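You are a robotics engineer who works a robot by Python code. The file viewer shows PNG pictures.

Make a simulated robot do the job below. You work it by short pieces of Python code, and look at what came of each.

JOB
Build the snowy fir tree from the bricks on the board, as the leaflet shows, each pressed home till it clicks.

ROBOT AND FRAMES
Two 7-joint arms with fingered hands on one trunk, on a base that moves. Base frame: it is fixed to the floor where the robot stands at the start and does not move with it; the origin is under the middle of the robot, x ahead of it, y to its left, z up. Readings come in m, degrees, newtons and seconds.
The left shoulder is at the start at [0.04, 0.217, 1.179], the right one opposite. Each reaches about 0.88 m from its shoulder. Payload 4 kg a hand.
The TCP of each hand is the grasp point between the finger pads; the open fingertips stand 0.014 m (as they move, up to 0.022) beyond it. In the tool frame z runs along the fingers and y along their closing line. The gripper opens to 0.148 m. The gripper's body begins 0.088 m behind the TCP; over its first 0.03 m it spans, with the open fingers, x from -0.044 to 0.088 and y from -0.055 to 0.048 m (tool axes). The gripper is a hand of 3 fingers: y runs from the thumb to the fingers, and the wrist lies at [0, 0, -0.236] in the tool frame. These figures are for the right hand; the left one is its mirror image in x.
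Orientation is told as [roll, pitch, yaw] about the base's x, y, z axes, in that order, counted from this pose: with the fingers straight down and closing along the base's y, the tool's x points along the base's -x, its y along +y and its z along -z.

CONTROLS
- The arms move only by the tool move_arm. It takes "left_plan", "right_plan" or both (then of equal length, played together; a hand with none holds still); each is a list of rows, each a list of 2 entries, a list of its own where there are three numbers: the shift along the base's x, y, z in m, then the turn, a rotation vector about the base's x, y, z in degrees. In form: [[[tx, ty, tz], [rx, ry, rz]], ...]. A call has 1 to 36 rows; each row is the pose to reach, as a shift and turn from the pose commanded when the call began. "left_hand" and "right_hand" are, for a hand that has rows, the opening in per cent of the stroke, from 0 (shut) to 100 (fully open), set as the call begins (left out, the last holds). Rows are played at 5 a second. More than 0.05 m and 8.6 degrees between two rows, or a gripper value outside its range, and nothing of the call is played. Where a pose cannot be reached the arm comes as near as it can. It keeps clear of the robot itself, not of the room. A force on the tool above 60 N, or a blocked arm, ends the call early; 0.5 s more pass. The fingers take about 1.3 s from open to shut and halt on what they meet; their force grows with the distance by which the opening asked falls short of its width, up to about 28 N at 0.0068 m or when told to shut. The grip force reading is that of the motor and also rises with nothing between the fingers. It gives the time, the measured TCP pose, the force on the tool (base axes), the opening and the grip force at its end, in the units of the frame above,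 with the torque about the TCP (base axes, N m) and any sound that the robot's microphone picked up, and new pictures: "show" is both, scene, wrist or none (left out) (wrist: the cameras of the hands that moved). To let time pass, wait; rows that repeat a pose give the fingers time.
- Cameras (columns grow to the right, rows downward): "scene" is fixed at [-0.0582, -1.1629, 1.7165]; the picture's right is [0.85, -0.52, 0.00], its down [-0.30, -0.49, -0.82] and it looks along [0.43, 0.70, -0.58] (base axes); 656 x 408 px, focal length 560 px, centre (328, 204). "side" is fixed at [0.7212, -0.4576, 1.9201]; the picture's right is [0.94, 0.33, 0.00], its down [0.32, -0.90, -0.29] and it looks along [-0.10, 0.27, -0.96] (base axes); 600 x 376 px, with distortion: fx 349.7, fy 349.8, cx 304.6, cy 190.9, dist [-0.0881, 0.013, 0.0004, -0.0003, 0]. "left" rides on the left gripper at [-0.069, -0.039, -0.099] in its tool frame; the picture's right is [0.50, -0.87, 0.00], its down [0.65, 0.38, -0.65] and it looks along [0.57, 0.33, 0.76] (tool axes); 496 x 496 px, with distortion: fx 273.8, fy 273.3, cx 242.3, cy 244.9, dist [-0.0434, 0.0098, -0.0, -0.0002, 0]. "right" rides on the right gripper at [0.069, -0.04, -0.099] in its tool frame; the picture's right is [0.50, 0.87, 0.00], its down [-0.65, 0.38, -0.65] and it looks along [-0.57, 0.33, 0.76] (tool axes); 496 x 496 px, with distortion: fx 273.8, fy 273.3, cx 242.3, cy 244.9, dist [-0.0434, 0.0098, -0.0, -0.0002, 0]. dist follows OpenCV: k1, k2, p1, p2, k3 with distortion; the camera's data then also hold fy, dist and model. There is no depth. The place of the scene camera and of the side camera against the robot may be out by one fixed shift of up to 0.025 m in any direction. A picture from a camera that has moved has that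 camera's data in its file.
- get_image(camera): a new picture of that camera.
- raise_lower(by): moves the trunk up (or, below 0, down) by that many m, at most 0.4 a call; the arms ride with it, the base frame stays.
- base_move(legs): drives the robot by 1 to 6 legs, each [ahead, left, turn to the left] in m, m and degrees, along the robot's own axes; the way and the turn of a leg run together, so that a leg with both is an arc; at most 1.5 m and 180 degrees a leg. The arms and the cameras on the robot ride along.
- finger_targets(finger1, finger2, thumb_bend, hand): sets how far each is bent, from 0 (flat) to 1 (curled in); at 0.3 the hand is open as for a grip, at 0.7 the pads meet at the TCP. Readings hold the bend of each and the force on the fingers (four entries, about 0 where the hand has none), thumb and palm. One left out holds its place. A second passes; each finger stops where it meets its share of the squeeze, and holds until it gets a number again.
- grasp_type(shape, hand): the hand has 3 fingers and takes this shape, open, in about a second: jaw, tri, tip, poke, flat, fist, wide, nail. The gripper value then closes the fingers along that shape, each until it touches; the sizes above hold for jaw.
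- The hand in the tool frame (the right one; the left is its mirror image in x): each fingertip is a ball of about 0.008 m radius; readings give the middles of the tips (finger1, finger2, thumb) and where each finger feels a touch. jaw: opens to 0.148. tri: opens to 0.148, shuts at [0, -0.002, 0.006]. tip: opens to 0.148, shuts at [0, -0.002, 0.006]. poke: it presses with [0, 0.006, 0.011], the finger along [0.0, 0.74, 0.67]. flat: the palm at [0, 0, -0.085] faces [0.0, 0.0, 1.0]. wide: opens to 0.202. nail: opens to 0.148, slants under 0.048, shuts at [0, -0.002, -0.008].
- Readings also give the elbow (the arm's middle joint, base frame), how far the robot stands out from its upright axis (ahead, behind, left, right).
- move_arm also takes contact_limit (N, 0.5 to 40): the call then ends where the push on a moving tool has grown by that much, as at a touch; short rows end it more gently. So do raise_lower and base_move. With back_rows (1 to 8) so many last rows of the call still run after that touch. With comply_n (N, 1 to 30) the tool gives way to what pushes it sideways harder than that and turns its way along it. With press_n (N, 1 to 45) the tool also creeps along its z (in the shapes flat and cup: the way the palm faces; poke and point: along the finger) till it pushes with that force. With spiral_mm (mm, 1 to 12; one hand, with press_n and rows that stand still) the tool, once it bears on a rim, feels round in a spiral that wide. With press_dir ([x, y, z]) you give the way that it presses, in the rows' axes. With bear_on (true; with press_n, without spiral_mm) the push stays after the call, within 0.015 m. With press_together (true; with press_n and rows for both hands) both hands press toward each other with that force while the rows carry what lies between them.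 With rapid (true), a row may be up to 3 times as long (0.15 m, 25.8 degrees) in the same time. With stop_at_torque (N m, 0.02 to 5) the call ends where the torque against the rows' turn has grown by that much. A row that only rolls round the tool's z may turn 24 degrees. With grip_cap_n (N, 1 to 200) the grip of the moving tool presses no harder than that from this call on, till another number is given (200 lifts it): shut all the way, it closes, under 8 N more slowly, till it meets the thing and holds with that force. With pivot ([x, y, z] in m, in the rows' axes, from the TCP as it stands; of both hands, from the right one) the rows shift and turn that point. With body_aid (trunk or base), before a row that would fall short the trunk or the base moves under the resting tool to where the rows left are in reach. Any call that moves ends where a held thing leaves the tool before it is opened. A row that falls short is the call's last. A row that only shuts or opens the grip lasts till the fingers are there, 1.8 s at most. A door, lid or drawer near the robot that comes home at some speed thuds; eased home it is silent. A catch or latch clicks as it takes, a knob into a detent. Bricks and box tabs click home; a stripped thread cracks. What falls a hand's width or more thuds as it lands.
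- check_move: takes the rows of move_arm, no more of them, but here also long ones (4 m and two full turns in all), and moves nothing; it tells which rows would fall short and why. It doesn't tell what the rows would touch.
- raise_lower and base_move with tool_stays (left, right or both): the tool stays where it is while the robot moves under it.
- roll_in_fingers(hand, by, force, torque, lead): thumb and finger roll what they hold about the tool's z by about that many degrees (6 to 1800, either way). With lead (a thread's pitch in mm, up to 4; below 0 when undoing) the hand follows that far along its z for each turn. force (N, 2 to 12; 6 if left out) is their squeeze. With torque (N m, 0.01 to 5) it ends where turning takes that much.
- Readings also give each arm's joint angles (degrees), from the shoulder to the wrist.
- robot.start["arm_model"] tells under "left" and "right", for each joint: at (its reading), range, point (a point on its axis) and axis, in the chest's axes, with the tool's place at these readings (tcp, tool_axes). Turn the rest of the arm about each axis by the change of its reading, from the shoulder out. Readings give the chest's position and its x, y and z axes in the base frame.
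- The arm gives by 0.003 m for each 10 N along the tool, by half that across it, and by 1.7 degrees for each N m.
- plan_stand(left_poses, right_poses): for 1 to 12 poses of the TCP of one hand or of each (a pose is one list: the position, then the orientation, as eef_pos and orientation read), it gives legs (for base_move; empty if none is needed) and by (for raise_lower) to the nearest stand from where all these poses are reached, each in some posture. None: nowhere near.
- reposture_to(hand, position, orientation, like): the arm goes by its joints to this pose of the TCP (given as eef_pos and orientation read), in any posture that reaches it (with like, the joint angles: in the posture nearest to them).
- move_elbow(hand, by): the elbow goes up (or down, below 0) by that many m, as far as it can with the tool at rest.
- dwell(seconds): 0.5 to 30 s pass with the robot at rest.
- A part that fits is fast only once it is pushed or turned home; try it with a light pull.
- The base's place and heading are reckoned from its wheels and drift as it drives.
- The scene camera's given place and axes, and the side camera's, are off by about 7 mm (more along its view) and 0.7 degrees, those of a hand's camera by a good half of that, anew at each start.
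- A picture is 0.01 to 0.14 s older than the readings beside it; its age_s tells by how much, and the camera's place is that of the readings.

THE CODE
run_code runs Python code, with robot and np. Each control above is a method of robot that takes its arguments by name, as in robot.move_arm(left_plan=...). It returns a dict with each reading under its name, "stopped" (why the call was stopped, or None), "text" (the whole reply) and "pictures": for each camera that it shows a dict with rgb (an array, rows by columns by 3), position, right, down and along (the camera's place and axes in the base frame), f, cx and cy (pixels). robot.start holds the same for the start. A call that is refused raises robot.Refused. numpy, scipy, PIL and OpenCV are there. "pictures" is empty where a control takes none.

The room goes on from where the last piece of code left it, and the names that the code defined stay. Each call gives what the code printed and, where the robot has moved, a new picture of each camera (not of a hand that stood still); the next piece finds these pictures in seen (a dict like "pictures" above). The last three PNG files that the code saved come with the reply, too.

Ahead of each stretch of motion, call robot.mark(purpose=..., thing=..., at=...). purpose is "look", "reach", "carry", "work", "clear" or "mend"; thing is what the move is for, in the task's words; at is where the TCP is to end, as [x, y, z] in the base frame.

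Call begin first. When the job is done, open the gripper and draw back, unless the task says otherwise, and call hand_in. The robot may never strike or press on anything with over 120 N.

Request:
begin()

```text
The code runs in /workdir/runs/start0.
time: 0.0
left_eef_pos: [0.5071, 0.0455, 1.1528]
left_orientation: [0.0, -0.1, 0.1]
left_force: [0.2, 0.1, 0.3]
left_ft_torque: [-0.03, -0.02, -0.01]
left_width: 0.1477
left_grip_force: 0.1
left_shape: jaw
left_bend: [0.3, 0.3, 0.3]
left_finger forces: [0.1, 0.0, 0.0, 0.0, 0.1, 0.0]
left_fingertips: [[-0.0711, 0.0406, 0.0055], [0.0709, 0.0417, 0.0056], [0.0, -0.0823, 0.0061]]
left_joint angles: [112.9, 15.4, -87.1, 79.9, -115.3, 128.0, -68.4]
left_elbow: [0.3703, 0.2825, 1.3224]
right_eef_pos: [0.3483, -0.2874, 1.1401]
right_orientation: [0.0, 0.1, 0.0]
right_force: [-0.3, 0.1, -0.4]
right_ft_torque: [0.02, -0.01, 0.02]
right_width: 0.148
right_grip_force: 0.0
right_shape: jaw
right_bend: [0.3, 0.3, 0.3]
right_finger forces: [0.0, 0.0, 0.1, 0.0, 0.0, 0.0]
right_fingertips: [[0.0708, 0.0405, 0.0053], [-0.0716, 0.0409, 0.0062], [0.0, -0.0825, 0.0061]]
right_joint angles: [-9.9, 143.6, 18.9, 122.5, -63.8, 78.0, 103.9]
right_elbow: [0.1198, -0.4254, 1.4692]
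trunk travel left (down, up): [-0.35, 0.156]
robot x, y, heading: [-0.0008, 0.0006, 0.2]
stands out: [0.601, 0.276, 0.35, 0.505]
chest position: [0.0054, -0.0017, 1.179]
chest axes: [[1.0, 0.0, -0.0039], [0.0, 1.0, 0.001], [0.0039, -0.001, 1.0]]
at 0 s; pictures: scene, right, left, side
```

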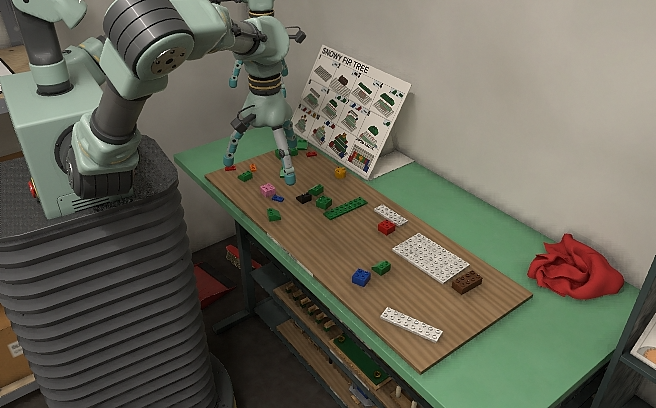

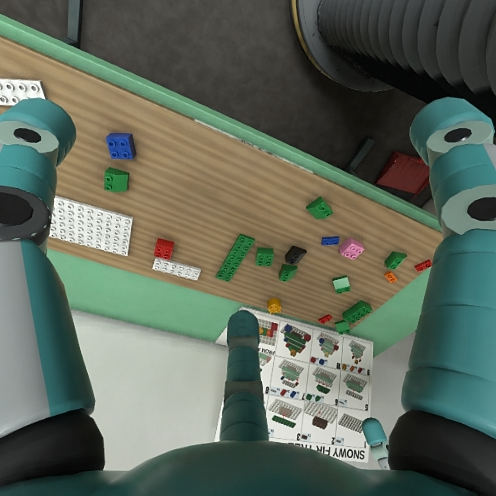

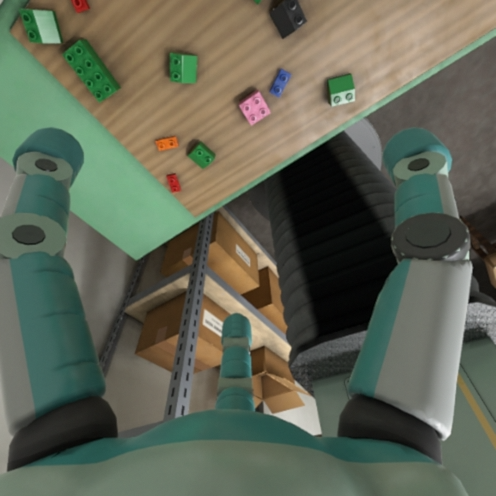

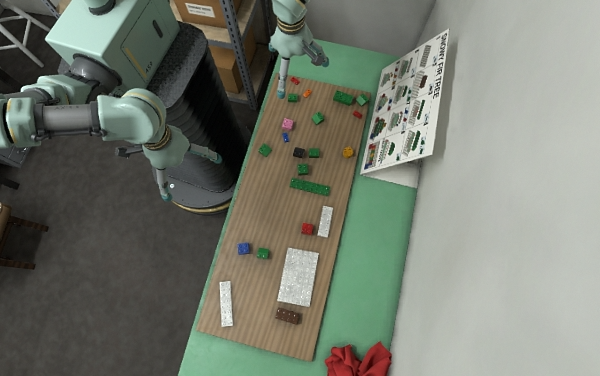

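```python
import numpy as np, cv2, os
from PIL import Image
print(os.getcwd())
S=robot.start
print(S.keys())
for k,p in S['pictures'].items():
    print(k,{a:(b if a!='rgb' else b.shape) for a,b in p.items()})
def crop(p,x0,y0,x1,y1,s,name,rot=0):
    im=p['rgb'] if isinstance(p,dict) else p
    c=im[y0:y1,x0:x1]
    c=cv2.resize(c,None,fx=s,fy=s,interpolation=cv2.INTER_CUBIC)
    if rot: c=np.rot90(c,rot)
    Image.fromarray(np.ascontiguousarray(c)).save(name)
P=S['pictures']
crop(P['scene'],280,35,420,185,7,'a.png')
crop(P['right'],210,295,390,475,6,'b.png',2)
crop(P['side'],355,20,455,190,6,'c.png',1)
print(S['arm_model'])
```

```text
/workdir/runs/start0
dict_keys(['stopped', 'text', 'time', 'left_eef_pos', 'left_orientation', 'left_force', 'left_ft_torque', 'left_width', 'left_grip_force', 'left_shape', 'left_bend', 'left_finger forces', 'left_fingertips', 'left_joint angles', 'left_elbow', 'right_eef_pos', 'right_orientation', 'right_force', 'right_ft_torque', 'right_width', 'right_grip_force', 'right_shape', 'right_bend', 'right_finger forces', 'right_fingertips', 'right_joint angles', 'right_elbow', 'trunk travel left (down, up)', 'robot x, y, heading', 'stands out', 'chest position', 'chest axes', 'pictures', 'arm_model'])
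scene {'position': array([-0.0582, -1.1629,  1.7165]), 'right': array([ 0.8534, -0.5213,  0.    ]), 'down': array([-0.3004, -0.4917, -0.8173]), 'along': array([ 0.4261,  0.6975, -0.5762]), 'f': 560.5, 'cx': 328.0, 'cy': 204.0, 'age_s': 0.09, 'rgb': (408, 656, 3)}
right {'position': array([ 0.2812, -0.3272,  1.2382]), 'right': array([-0.5019,  0.865 ,  0.0034]), 'down': array([0.655 , 0.3774, 0.6547]), 'along': array([ 0.565 ,  0.3307, -0.7559]), 'f': 273.8, 'cx': 242.3, 'cy': 244.9, 'fy': 273.3, 'dist': array([-0.0434,  0.0098, -0.    , -0.0002,  0.    ]), 'model': 'radial', 'age_s': 0.101, 'rgb': (496, 496, 3)}
left {'position': array([0.5737, 0.0074, 1.2506]), 'right': array([-4.983e-01, -8.671e-01,  4.000e-04]), 'down': array([-0.6563,  0.3774,  0.6534]), 'along': array([-0.5666,  0.3253, -0.757 ]), 'f': 273.8, 'cx': 242.3, 'cy': 244.9, 'fy': 273.3, 'dist': array([-0.0434,  0.0098, -0.    , -0.0002,  0.    ]), 'model': 'radial', 'age_s': 0.093, 'rgb': (496, 496, 3)}
side {'position': array([ 0.7212, -0.4576,  1.9201]), 'right': array([0.9428, 0.3335, 0.    ]), 'down': array([ 0.3196, -0.9035, -0.2856]), 'along': array([-0.0952,  0.2692, -0.9584]), 'f': 349.7, 'cx': 304.6, 'cy': 190.9, 'fy': 349.8, 'dist': array([-0.0881,  0.013 ,  0.0004, -0.0003,  0.    ]), 'model': 'radial', 'age_s': 0.078, 'rgb': (376, 600, 3)}
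{'left': {'at': [112.89, 15.43, -87.07, 79.88, -115.33, 128.0, -68.37], 'range': [[-66.0, 170.0], [-23.0, 147.0], [-147.0, 147.0], [2.0, 144.0], [-164.0, 164.0], [-164.0, 164.0], [-172.0, 172.0]], 'point': [[0.0354, 0.1476, 0.0008], [0.0354, 0.2177, 0.0008], [0.1325, 0.2469, 0.0422], [0.3659, 0.2861, 0.1434], [0.4244, 0.219, 0.1731], [0.4956, 0.0489, 0.2139], [0.496, 0.0487, 0.1589]], 'axis': [[0.0, -1.0, 0.001], [-0.3926, 0.0009, 0.9197], [-0.8866, -0.2664, -0.3782], [0.4046, -0.0502, -0.9131], [-0.3766, 0.9008, -0.2164], [0.314, 0.8068, 0.5005], [-0.0073, 0.0024, 1.0]], 'slides': [False, False, False, False, False, False, False], 'tcp': [0.4973, 0.0483, -0.0217], 'tool_axes': [[-1.0, -0.0019, -0.0073], [-0.0018, 1.0, -0.0024], [0.0073, -0.0024, -1.0]]}, 'right': {'at': [-9.88, 143.59, 18.85, 122.45, -63.81, 78.02, 103.94], 'range': [[-66.0, 170.0], [-23.0, 147.0], [-147.0, 147.0], [2.0, 144.0], [-164.0, 164.0], [-164.0, 164.0], [-172.0, 172.0]], 'point': [[0.0354, -0.1452, 0.0011], [0.0354, -0.2154, 0.0012], [0.0501, -0.2803, 0.0882], [0.1137, -0.4241, 0.2921], [0.1986, -0.3871, 0.2771], [0.3388, -0.2856, 0.2014], [0.3391, -0.2856, 0.1464]], 'axis': [[0.0, -1.0, 0.001], [-0.9858, 0.0002, 0.1677], [0.135, -0.5928, 0.794], [-0.2243, 0.7622, 0.6072], [0.742, 0.5375, -0.4007], [-0.2055, 0.8404, -0.5014], [0.0068, 0.0002, -1.0]], 'slides': [False, False, False, False, False, False, False], 'tcp': [0.3404, -0.2856, -0.0343], 'tool_axes': [[-1.0, -0.0003, -0.0068], [-0.0003, 1.0, 0.0002], [0.0068, 0.0002, -1.0]]}}
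at 0 s; pictures: a.png, b.png, c.png
```

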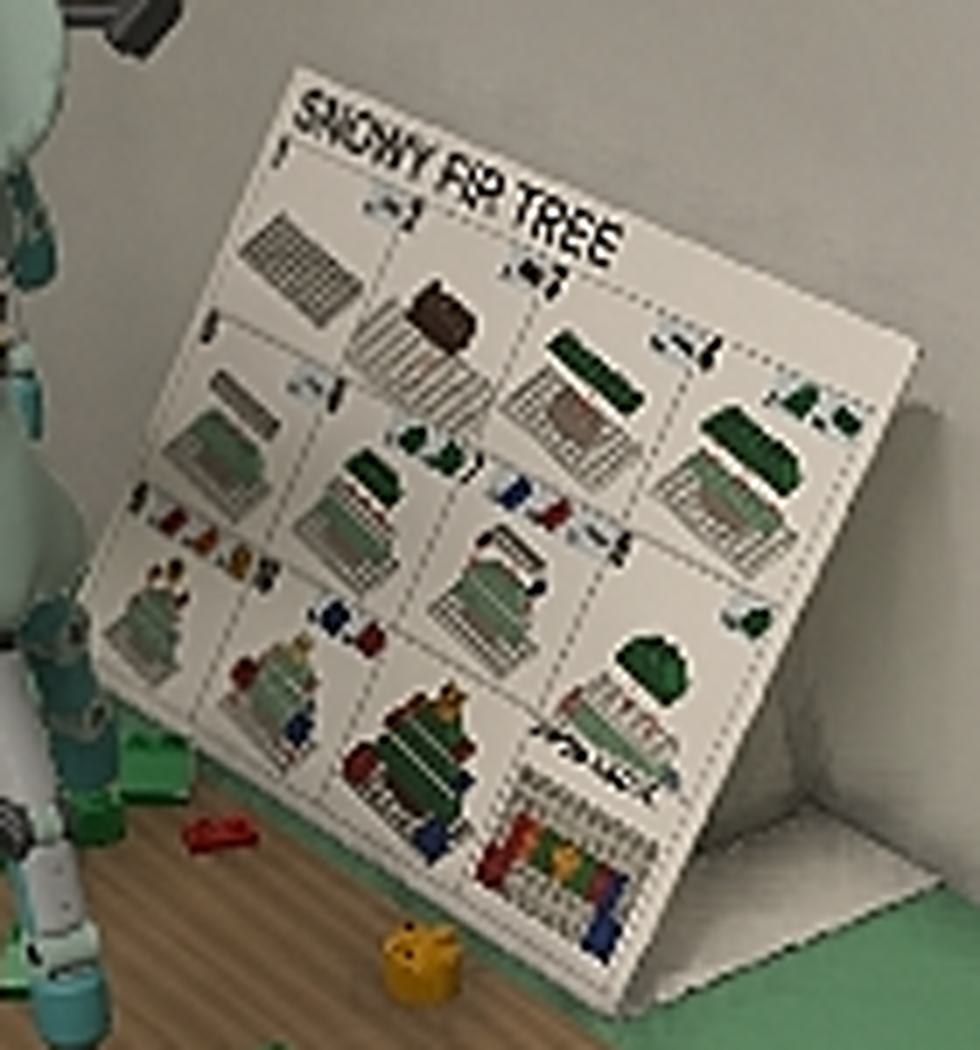

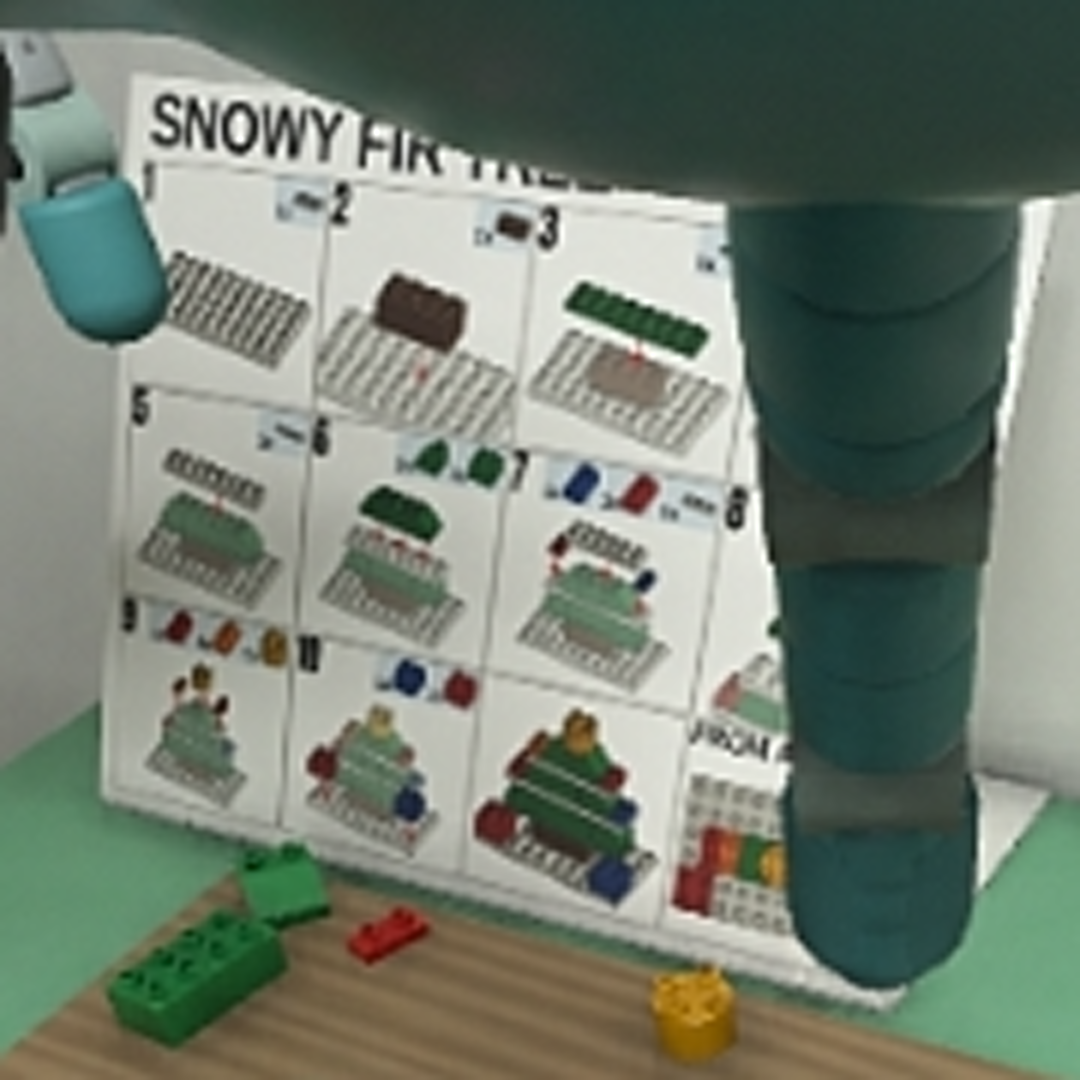

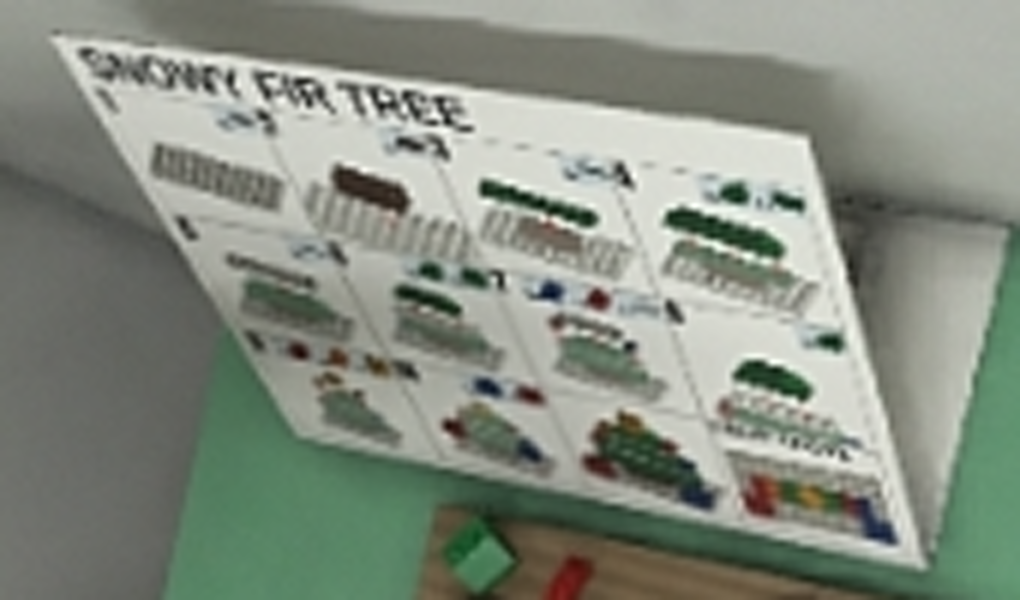

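```python
def K(p): 
    return np.array([[p['f'],0,p['cx']],[0,p.get('fy',p['f']),p['cy']],[0,0,1.]]), np.array(p.get('dist',np.zeros(5)),float)
def Rm(p): return np.array([p['right'],p['down'],p['along']],float)
def ray(p,uv):
    k,d=K(p)
    n=cv2.undistortPointsIter(np.array(uv,float).reshape(-1,1,2),k,d,None,None,(3,50,1e-9)).reshape(-1,2)
    v=np.c_[n,np.ones(len(n))]@Rm(p)
    return v/np.linalg.norm(v,axis=1,keepdims=True)
def onz(p,uv,z):
    v=ray(p,uv); o=np.array(p['position'])
    t=(z-o[2])/v[:,2]
    return o+v*t[:,None]
def proj(p,X):
    X=np.array(X,float).reshape(-1,3)
    c=(X-np.array(p['position']))@Rm(p).T
    k,d=K(p)
    x=c[:,0]/c[:,2];y=c[:,1]/c[:,2];r2=x*x+y*y
    f=1+d[0]*r2+d[1]*r2**2+d[4]*r2**3
    xd=x*f+2*d[2]*x*y+d[3]*(r2+2*x*x); yd=y*f+d[2]*(r2+2*y*y)+2*d[3]*x*y
    return np.c_[k[0,0]*xd+k[0,2],k[1,1]*yd+k[1,2]]
def tri(obs):
    A=np.zeros((3,3));b=np.zeros(3)
    for p,uv in obs:
        v=ray(p,uv)[0];M=np.eye(3)-np.outer(v,v);A+=M;b+=M@np.array(p['position'])
    X=np.linalg.solve(A,b)
    return X,[np.round(proj(p,X)[0]-np.array(uv),1) for p,uv in obs]
np.set_printoptions(precision=4,suppress=True,linewidth=150)
crop(P['side'],190,60,390,370,4,'a.png')
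crop(P['left'],0,0,380,230,3.5,'b.png')
crop(P['right'],0,60,450,350,3,'c.png',2)
print('pink',tri([(P['left'],(254,106)),(P['right'],(352,247)),(P['side'],(288,124)),(P['scene'],(267,188))]))
print('pink',tri([(P['left'],(254,106)),(P['right'],(352,247))]))
print('blue12',tri([(P['left'],(280,82)),(P['right'],(330,240))]))
print('orange',tri([(P['left'],(166,143)),(P['right'],(391,277))]))
print('red',tri([(P['left'],(173,183)),(P['right'],(423,265))]))
print('leaf TL',tri([(P['scene'],(322,44)),(P['side'],(449,28)),(P['right'],(368,462))]))
print('leaf BR',tri([(P['scene'],(368,180)),(P['side'],(360,174)),(P['right'],(240,307))]))
print('leaf TR',tri([(P['scene'],(411,84)),(P['side'],(433,154))]))
print('leaf BL',tri([(P['right'],(373,342)),(P['side'],(382,69))]))
```

```text
pink (array([0.48  , 0.045 , 0.8417]), [array([-1.6,  0.8]), array([2.5, 3.5]), array([-0.9,  1.6]), array([0.4, 1.5])])
pink (array([0.4789, 0.0424, 0.8335]), [array([ 0.2, -1. ]), array([ 0.7, -0.1])])
blue12 (array([ 0.4884, -0.0034,  0.8289]), [array([ 0.6, -2.4]), array([ 1.5, -0.2])])
orange (array([0.5   , 0.184 , 0.8335]), [array([ 0.1, -0.9]), array([0.7, 0. ])])
red (array([0.4405, 0.2192, 0.8305]), [array([ 0.1, -1.1]), array([1. , 0.1])])
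leaf TL (array([0.8775, 0.4022, 1.0848]), [array([ 0.7, -1.5]), array([-0.4,  0.9]), array([ 0.8, -1.4])])
leaf BR (array([ 0.7672, -0.0414,  0.8264]), [array([ 0.8, -0.5]), array([-0.4,  2.1]), array([3.1, 0.7])])
leaf TR (array([ 0.921 , -0.0129,  1.0799]), [array([0.4, 0.1]), array([-0.2, -0.4])])
leaf BL (array([0.728 , 0.3882, 0.8232]), [array([1.4, 0.5]), array([0.3, 1. ])])
at 0 s; pictures: a.png, b.png, c.png
```

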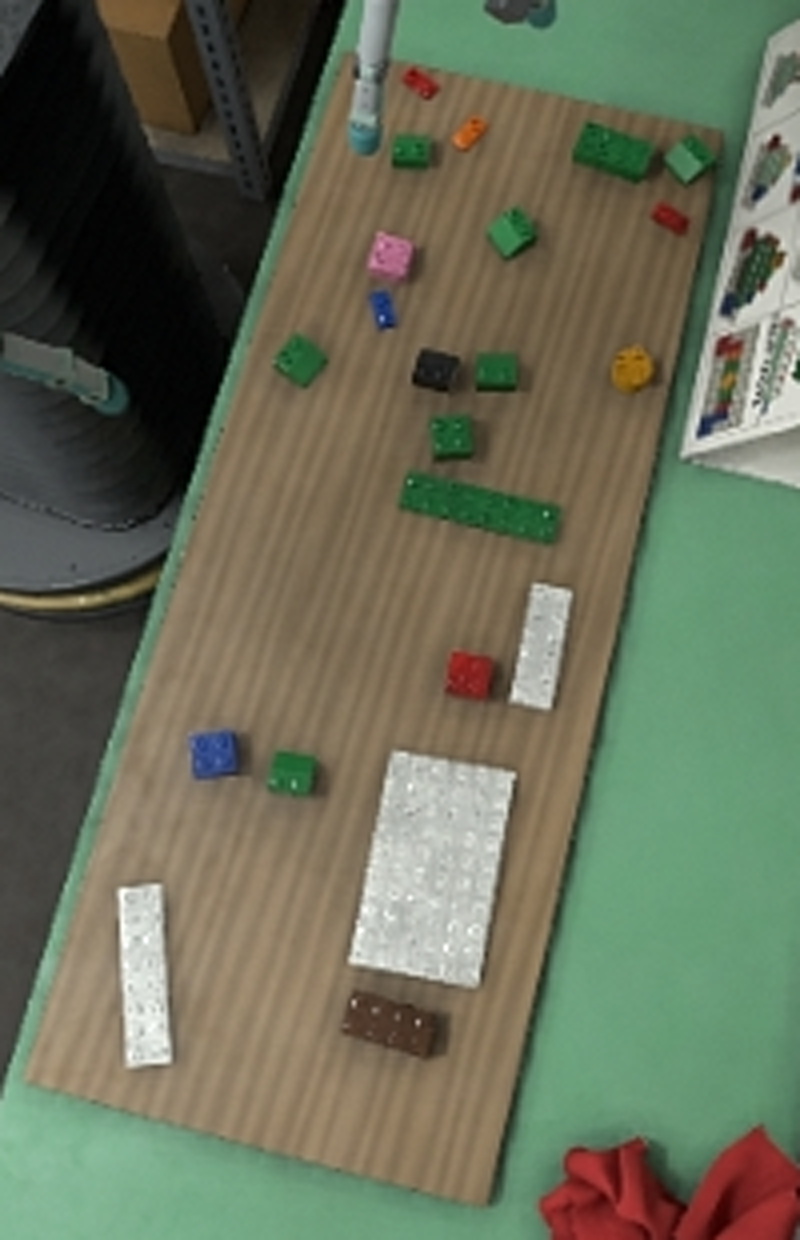

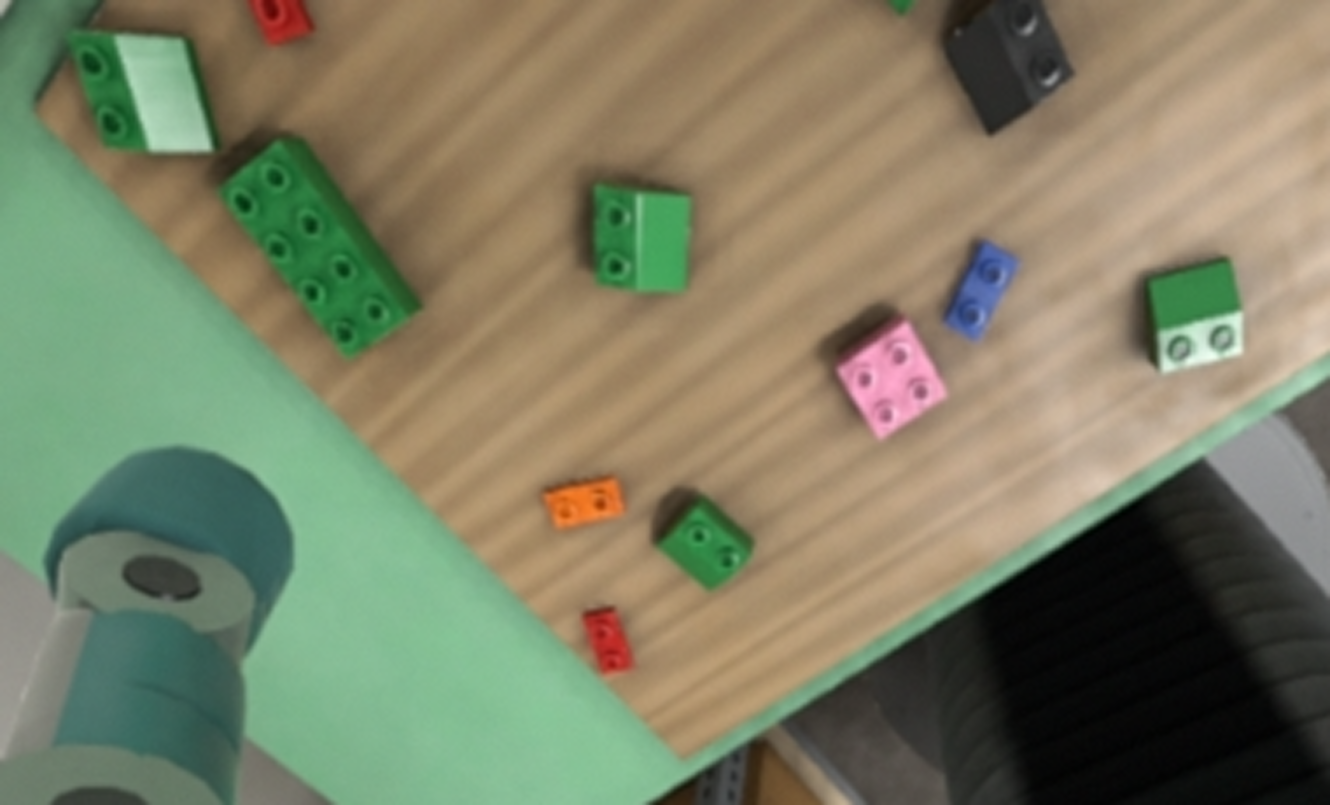

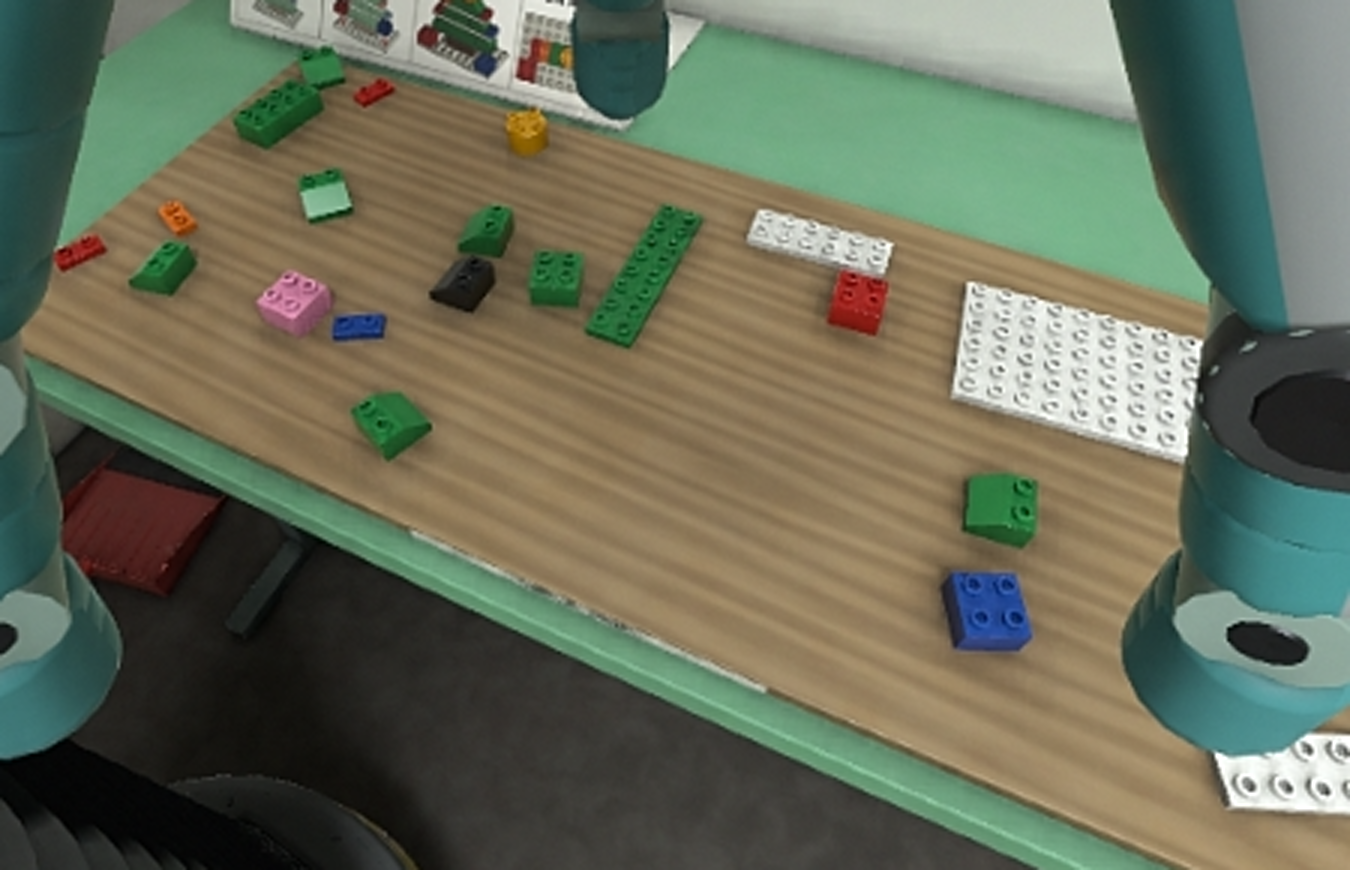

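```python
def sd(u,v): return (190+(u+0.5)/4-0.5,60+(v+0.5)/4-0.5)
items={'red12a':(420,83,.006),'orange':(470,133,.006),'slopeA':(412,151,.015),'g24':(613,151,.019),'slopeB':(690,160,.015),'red12b':(670,218,.006),'slopeC':(512,232,.015),'pink':(391,256,.019),'blue12':(383,310,.006),'slopeD':(300,360,.015),'black':(436,370,.015),'slopeE':(497,371,.015),'yellow':(632,367,.019),'g22':(451,436,.019),'g28':(480,508,.006),'w26':(541,647,.006),'red22':(470,674,.019),'blue22':(214,753,.019),'slopeF':(293,773,.015),'base':(433,868,.006),'w28':(145,975,.006),'brown':(390,1022,.019)}
for k,(u,v,h) in items.items(): print(k,onz(P['side'],sd(u,v),0.823+h)[0])
c=onz(P['side'],[sd(393,751),sd(516,771),sd(479,987),sd(350,962)],0.829);print(c,np.linalg.norm(c-np.roll(c,1,0),axis=1))
c=onz(P['side'],[sd(347,58),sd(724,131),sd(490,1206),sd(27,1080)],0.823);print('board',c)
print('table edge',onz(P['side'],[sd(0,1105),sd(343,20)],0.815))
print('table edge R',onz(P['right'],[(450-1140/3,350-868/3),(450-40/3,350-400/3)],0.815))
print('shelf scene', tri([(P['scene'],(419,375)),(P['side'],sd(27,1080))]))
crop(P['scene'],130,100,656,408,2.5,'a.png')
crop(P['side'],0,0,300,376,3,'b.png')
```

```text
red12a [0.4391 0.2315 0.829 ]
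orange [0.4993 0.1971 0.829 ]
slopeA [0.4589 0.1573 0.838 ]
g24 [0.6266 0.2144 0.842 ]
slopeB [0.6932 0.2315 0.838 ]
red12b [0.6929 0.1752 0.829 ]
slopeC [0.568  0.1107 0.838 ]
pink [0.4783 0.0522 0.842 ]
blue12 [0.4868 0.0079 0.829 ]
slopeD [ 0.4391 -0.0622  0.838 ]
black [ 0.5498 -0.0328  0.838 ]
slopeE [ 0.5981 -0.0167  0.838 ]
yellow [0.7036 0.0229 0.842 ]
g22 [ 0.5818 -0.0854  0.842 ]
g28 [ 0.6234 -0.1319  0.829 ]
w26 [ 0.7072 -0.2248  0.829 ]
red22 [ 0.662  -0.2664  0.842 ]
blue22 [ 0.4966 -0.3906  0.842 ]
slopeF [ 0.559  -0.3841  0.838 ]
base [ 0.6844 -0.4149  0.829 ]
w28 [ 0.5073 -0.5626  0.829 ]
brown [ 0.6927 -0.5308  0.842 ]
[[ 0.6249 -0.3414  0.829 ]
 [ 0.7202 -0.3241  0.829 ]
 [ 0.7464 -0.4858  0.829 ]
 [ 0.6491 -0.5011  0.829 ]] [0.1616 0.0968 0.1638 0.0984]
board [[ 0.3649  0.2385  0.823 ]
 [ 0.7134  0.2805  0.823 ]
 [ 0.8053 -0.6294  0.823 ]
 [ 0.4517 -0.6644  0.823 ]]
table edge [[ 0.4376 -0.6897  0.815 ]
 [ 0.3436  0.2817  0.815 ]]
table edge R [[ 0.433  -0.4993  0.815 ]
 [ 0.3491  0.1452  0.815 ]]
shelf scene (array([ 0.4522, -0.6637,  0.8259]), [array([ 0.1, -0. ]), array([-0. , -0.1])])
at 0 s; pictures: a.png, b.png
```

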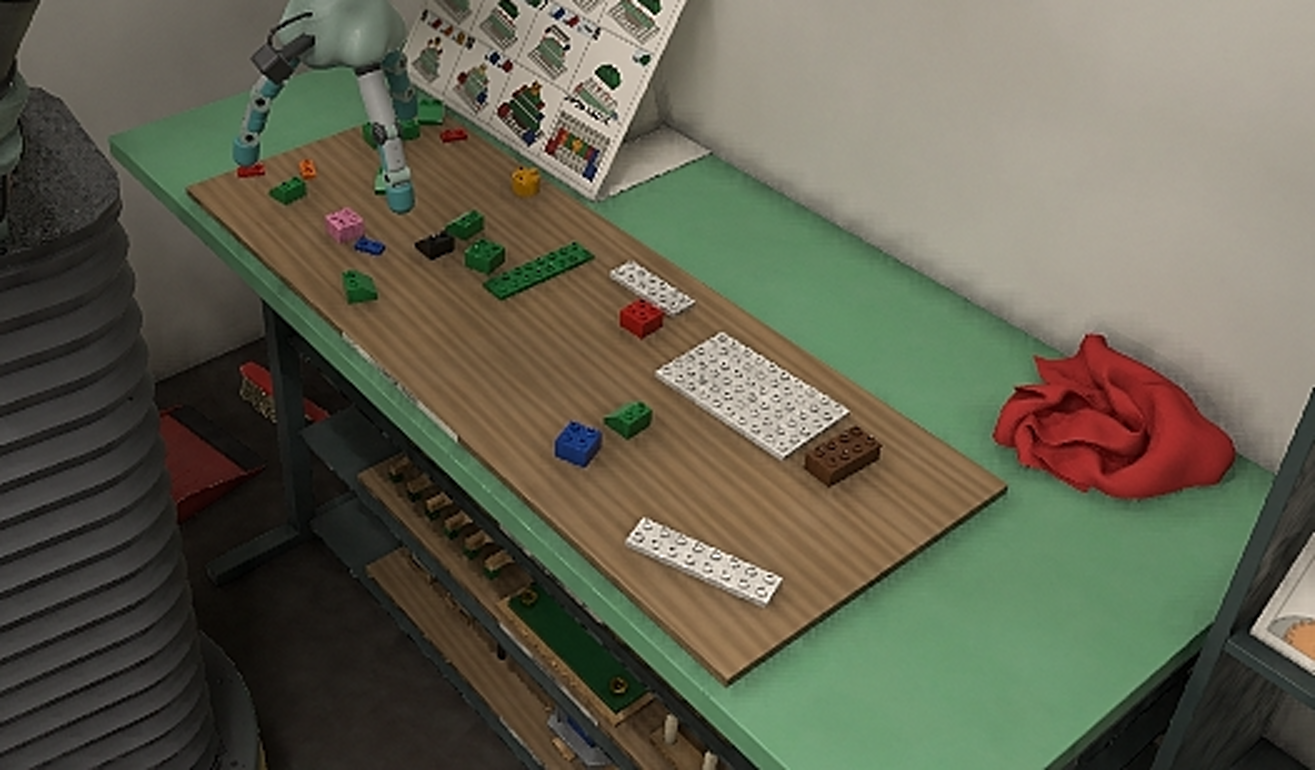

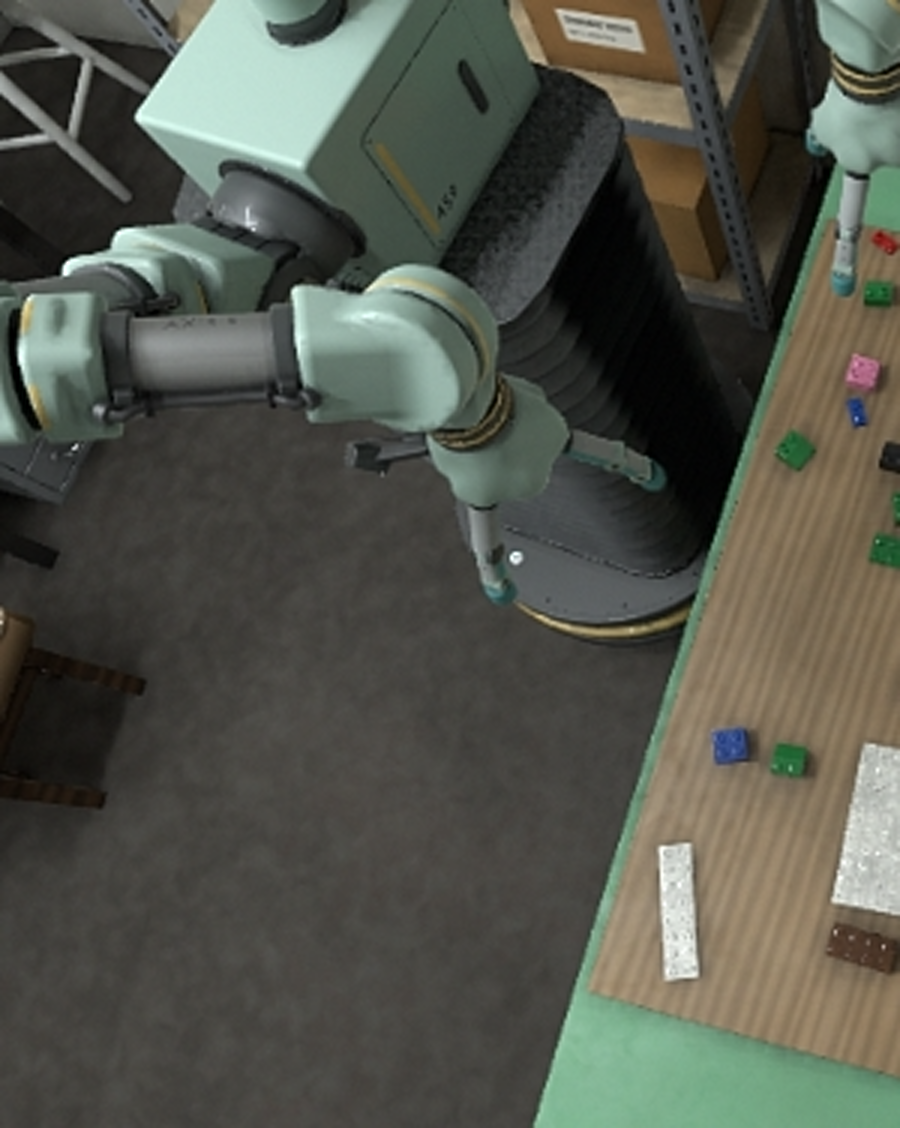

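```python
from scipy.spatial.transform import Rotation as Rot
from scipy.optimize import least_squares
R0=np.diag([-1.,1,-1])
def o2R(o): return Rot.from_euler('xyz',o,degrees=True).as_matrix()@R0
def R2o(R): return Rot.from_matrix(R@R0.T).as_euler('xyz',degrees=True)
def Rz(a): return Rot.from_euler('z',a,degrees=True).as_matrix()
AM=S['arm_model']
def fk(h,q,chest,cR=np.eye(3)):
    m=AM[h];R=np.eye(3);t=np.zeros(3);pts=[]
    for i in range(7):
        ax=np.array(m['axis'][i]);ax=ax/np.linalg.norm(ax);pt=np.array(m['point'][i])
        pts.append(R@pt+t)
        Ri=Rot.from_rotvec(ax*np.radians(q[i]-m['at'][i])).as_matrix()
        t=R@(pt-Ri@pt)+t;R=R@Ri
    return chest+cR@(R@np.array(m['tcp'])+t), cR@R@np.array(m['tool_axes']).T, [chest+cR@p for p in pts]
def ikpath(h,q0,poses,chest):
    q=np.array(q0,float);rg=np.array(AM[h]['range']);out=[]
    for p,R in poses:
        qq=q.copy()
        def f(x):
            a,b,_=fk(h,x,chest)
            return np.r_[(a-p)*1000,Rot.from_matrix(b@R.T).as_rotvec()*300,(x-qq)*0.02]
        r=least_squares(f,np.clip(q,rg[:,0]+.01,rg[:,1]-.01),bounds=(rg[:,0],rg[:,1]));q=r.x
        out.append((q.copy(),np.linalg.norm(r.fun[:6])))
    return out
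def interp(p0,Ra,p1,yaw0,yaw1,n=8):
    return [(p0+(p1-p0)*s,Rz(yaw0+(yaw1-yaw0)*s)@R0) for s in np.linspace(0,1,n+1)[1:]]
ch=np.array([0.075,-0.15,1.179])
for h,tg in [('left',[(0.7,0.22),(0.44,0.22),(0.58,-0.08),(0.52,-0.22)]),('right',[(0.69,-0.53),(0.5,-0.56),(0.7,-0.22),(0.52,-0.22),(0.58,-0.08)])]:
    q0=S[h+'_joint angles'];p0=fk(h,q0,ch)[0]
    for t in tg:
        o=ikpath(h,q0,interp(p0,None,np.array([*t,0.84]),0,0),ch)[-1]
        print(h,t,np.round(o[0]),round(o[1],2),fk(h,o[0],ch)[2][3])
# hand-eye nominal
for h in ['left','right']:
    R=o2R(S[h+'_orientation']);print(h,R.T@(P[h]['position']-np.array(S[h+'_eef_pos'])),(Rm(P[h])@R))
print(robot.plan_stand(left_poses=[[0.70,0.22,0.84,0,0,0],[0.52,-0.26,0.9,0,0,0]],right_poses=[[0.70,-0.54,0.84,0,0,0],[0.52,-0.18,0.9,0,0,0]]))
```

```text
left (0.7, 0.22) [  81.   34.  -93.   45. -118.   95. -107.] 0.01 [0.4267 0.2453 1.128 ]
left (0.44, 0.22) [  76.   73.  -95.  121. -130.   92.  -67.] 0.0 [0.2443 0.407  1.1448]
left (0.58, -0.08) [  78.   21.  -92.   89. -132.  102.  -52.] 0.0 [0.4555 0.168  1.1082]
left (0.52, -0.22) [  77.    2.  -92.   87. -136.  105.  -38.] 0.0 [0.4672 0.0535 1.0977]
right (0.69, -0.53) [-66. 147.  19.  76. -58.  48.  89.] 62.21 [ 0.4063 -0.556   1.2824]
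right (0.5, -0.56) [-57. 133.  12. 104. -84.  42. 111.] 0.0 [ 0.3389 -0.6286  1.2934]
right (0.7, -0.22) [-66. 147.  45. 101. -89.  48. 135.] 176.63 [ 0.4091 -0.5464  1.2914]
right (0.52, -0.22) [ -66.  147.   45.  121. -102.   51.  157.] 108.74 [ 0.4091 -0.5463  1.2915]
right (0.58, -0.08) [-66. 147.  52. 119. -98.  47. 157.] 222.03 [ 0.4091 -0.5443  1.2945]
left [-0.0667 -0.0382 -0.0977] [[ 0.4998 -0.8662 -0.0013]
 [ 0.6545  0.3785 -0.6545]
 [ 0.5674  0.3263  0.756 ]]
right [ 0.0673 -0.0398 -0.098 ] [[ 0.5019  0.865  -0.0025]
 [-0.6539  0.3774 -0.6558]
 [-0.5663  0.3307  0.7549]]
{'stopped': None, 'text': 'legs: [[0.225, -0.075, 0.0]]\nby: -0.2', 'legs': [[0.225, -0.075, 0.0]], 'by': -0.2, 'pictures': {}}
at 0 s; pictures: scene, side
```

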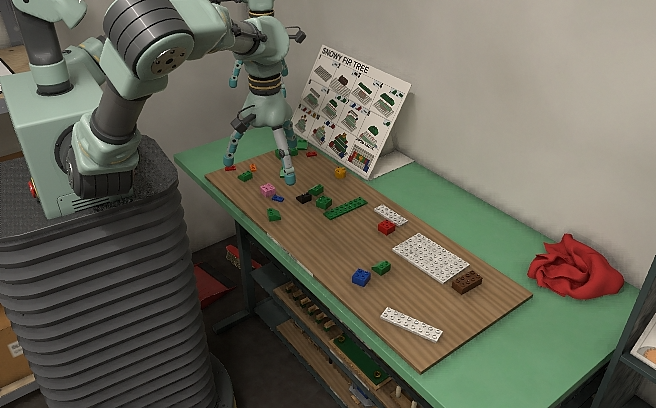

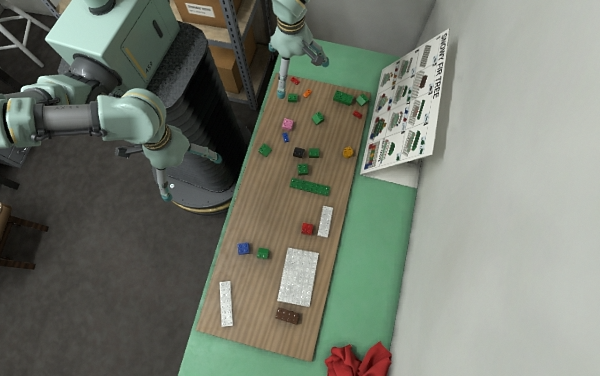

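```python
def chk(h,p,yaw,cur=S):
    d=np.array(p)-np.array(cur[h+'_eef_pos'])
    r=robot.check_move(**{h+'_plan':[[list(d),[0,0,yaw]]]})
    print(h,p,yaw,r['text'].replace('\n',' | '))
b=np.array([0.07,-0.15,0])
chk('left',np.array([0.70,0.22,0.84])-b,0)
chk('left',np.array([0.52,-0.22,0.84])-b,0)
chk('left',np.array([0.52,-0.22,0.84])-b,-120)
chk('left',np.array([0.52,-0.22,0.84])-b,120)
chk('right',np.array([0.69,-0.53,0.84])-b,0)
chk('right',np.array([0.52,-0.22,0.84])-b,0)
chk('right',np.array([0.684,-0.415,0.84])-b,-80)
rng=np.random.default_rng(0)
for t in [(0.684,-0.415,0.84),(0.52,-0.22,0.84)]:
  for q0 in [[80,25,92,80,130,-100,60],[80,25,92,80,50,100,60],[80,25,92,80,-130,100,60],[80,25,-92,80,-130,100,60],[80,25,92,80,-50,-100,60]]:
    o=ikpath('right',q0,[(np.array(t),R0)]*2,ch)[-1]
    print(t,np.round(o[0]),round(o[1],1),fk('right',o[0],ch)[2][3])
for q4 in range(2,60,6):
    pts=fk('left',[80,30,-90,q4,-120,95,0],ch)[2];print(q4,np.linalg.norm(pts[5]-pts[1]).round(3),end='; ')
```

```text
left [0.63 0.37 0.84] 0 every row is in reach | left fingertips at the last pose, as now bent (base frame): [[0.699, 0.413, 0.834], [0.557, 0.413, 0.834], [0.628, 0.29, 0.835]]
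left [ 0.45 -0.07  0.84] 0 every row is in reach | left fingertips at the last pose, as now bent (base frame): [[0.519, -0.027, 0.834], [0.377, -0.027, 0.834], [0.448, -0.15, 0.835]]
left [ 0.45 -0.07  0.84] -120 every row is in reach | left fingertips at the last pose, as now bent (base frame): [[0.448, -0.15, 0.834], [0.519, -0.027, 0.834], [0.377, -0.027, 0.835]]
left [ 0.45 -0.07  0.84] 120 every row is in reach | left fingertips at the last pose, as now bent (base frame): [[0.377, -0.027, 0.834], [0.448, -0.15, 0.834], [0.519, -0.027, 0.835]]
right [ 0.62 -0.38  0.84] 0 right hand would fall short: row 1 (row 1: joint 1, 2 at its end (1 is at the shoulder); short by 0.075 m and 0.0 degrees; another posture of the arm reaches the last pose; with body_aid the robot looks for a place from which the rows are in reach) | right fingertips at the last pose, as now bent (base frame): [[0.549, -0.338, 0.835], [0.691, -0.338, 0.835], [0.62, -0.461, 0.835]]
right [ 0.45 -0.07  0.84] 0 right hand would fall short: row 1 (row 1: joint 1, 2 at its end (1 is at the shoulder); short by 0.137 m and 0.0 degrees; another posture of the arm reaches the last pose; with body_aid the robot looks for a place from which the rows are in reach) | right fingertips at the last pose, as now bent (base frame): [[0.379, -0.028, 0.835], [0.521, -0.028, 0.835], [0.45, -0.151, 0.835]]
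right [ 0.614 -0.265  0.84 ] -80 right hand would fall short: row 1 (row 1: joint 1, 2 at its end (1 is at the shoulder); short by 0.1 m and 20.0 degrees; another posture of the arm reaches the last pose; with body_aid the robot looks for a place from which the rows are in reach) | right fingertips at the last pose, as now bent (base frame): [[0.642, -0.187, 0.835], [0.667, -0.327, 0.835], [0.533, -0.279, 0.835]]
(0.684, -0.415, 0.84) [ 98. -14. 136.  61.  39.  67.  37.] 0.0 [ 0.4694 -0.2986  1.2116]
(0.684, -0.415, 0.84) [ 85. -21. 103.  61.  60.  89.  23.] 0.0 [ 0.4605 -0.2627  1.1459]
(0.684, -0.415, 0.84) [  64.   27.  -53.   61. -164.  122.   73.] 0.0 [ 0.4218 -0.5081  1.05  ]
(0.684, -0.415, 0.84) [  77.   31.  -84.   61. -131.  101.   89.] 0.0 [ 0.4309 -0.5284  1.1092]
(0.684, -0.415, 0.84) [107. -17. 147. 102. -56. -38. 172.] 133.3 [ 0.4567 -0.2741  1.2581]
(0.52, -0.22, 0.84) [105. -23. 147.  85.  48.  68.  26.] 129.6 [ 0.4477 -0.2378  1.2456]
(0.52, -0.22, 0.84) [105. -23. 147.  85.  48.  68.  26.] 129.6 [ 0.4477 -0.2378  1.2456]
(0.52, -0.22, 0.84) [  60.   22.  -68.  104. -164.  133.  115.] 0.0 [ 0.4195 -0.4737  1.0159]
(0.52, -0.22, 0.84) [  68.   24.  -80.  104. -149.  118.  128.] 0.0 [ 0.434  -0.4851  1.0569]
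(0.52, -0.22, 0.84) [108. -23. 147. 125. -46. -67. 172.] 176.5 [ 0.4435 -0.2378  1.2641]
2 0.644; 8 0.646; 14 0.646; 20 0.644; 26 0.64; 32 0.635; 38 0.628; 44 0.62; 50 0.609; 56 0.597;
at 0 s; pictures: scene, side
```

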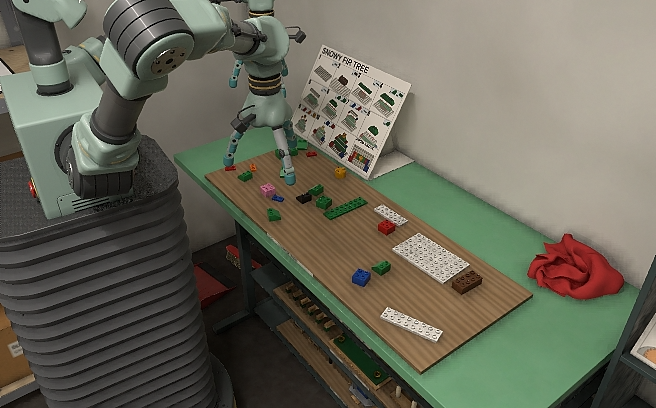

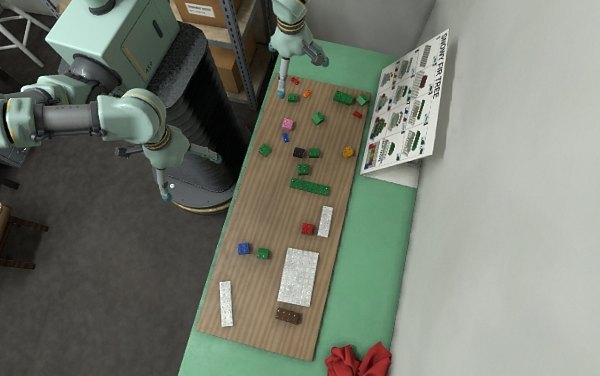

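```python
from scipy.spatial.transform import Slerp
from scipy.interpolate import PchipInterpolator
ST={'r':S}
LOG=[]
def pose(h,r=None):
    r=r or ST['r']; return np.array(r[h+'_eef_pos'],float),o2R(r[h+'_orientation'])
def upd(r,quiet=False,h=None):
    ST['r']=r;LOG.append(r)
    if not quiet:
        if h is None: print(r['text'])
        else:
            print('\n'.join(l for l in r['text'].split('\n') if not l.startswith(('left_' if h=='right' else 'right_','trunk','robot x','stands','chest',h+'_elbow',h+'_shape'))))
    return r
robot.mark(purpose='reach',thing='a stand from which all the bricks on the board are in reach',at=[0.418,-0.437,1.14])
r=upd(robot.base_move(legs=[[0.07,-0.15,0]]))
```

```text
time: 2.3
left_eef_pos: [0.5729, -0.1024, 1.1519]
left_orientation: [0.0, -0.1, 0.0]
left_force: [-0.5, 0.2, 0.3]
left_ft_torque: [0.0, 0.0, 0.03]
left_width: 0.1477
left_grip_force: 0.1
left_shape: jaw
left_bend: [0.3, 0.3, 0.3]
left_finger forces: [0.0, 0.1, 0.0, 0.0, 0.0, 0.1]
left_fingertips: [[-0.0711, 0.0406, 0.0055], [0.0709, 0.0417, 0.0056], [0.0, -0.0823, 0.0061]]
left_joint angles: [112.9, 15.5, -87.1, 80.0, -115.3, 128.0, -68.3]
left_elbow: [0.4406, 0.1369, 1.3194]
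right_eef_pos: [0.4162, -0.4368, 1.141]
right_orientation: [0.0, 0.1, -0.1]
right_force: [-0.3, 0.3, 0.5]
right_ft_torque: [0.0, -0.01, 0.02]
right_width: 0.148
right_grip_force: 0.1
right_shape: jaw
right_bend: [0.3, 0.3, 0.3]
right_finger forces: [0.0, 0.0, 0.0, 0.0, 0.0, 0.0]
right_fingertips: [[0.0708, 0.0405, 0.0053], [-0.0716, 0.0409, 0.0062], [0.0, -0.0825, 0.0061]]
right_joint angles: [-9.8, 143.6, 18.9, 122.5, -63.8, 78.1, 103.9]
right_elbow: [0.1869, -0.5749, 1.468]
trunk travel left (down, up): [-0.35, 0.156]
robot x, y, heading: [0.068, -0.149, 0.0]
stands out: [0.6, 0.276, 0.351, 0.503]
chest position: [0.0743, -0.1485, 1.179]
chest axes: [[1.0, -0.0019, -0.0035], [0.0019, 1.0, 0.0001], [0.0035, -0.0001, 1.0]]
at 2 s; pictures: scene, right, left, side
```

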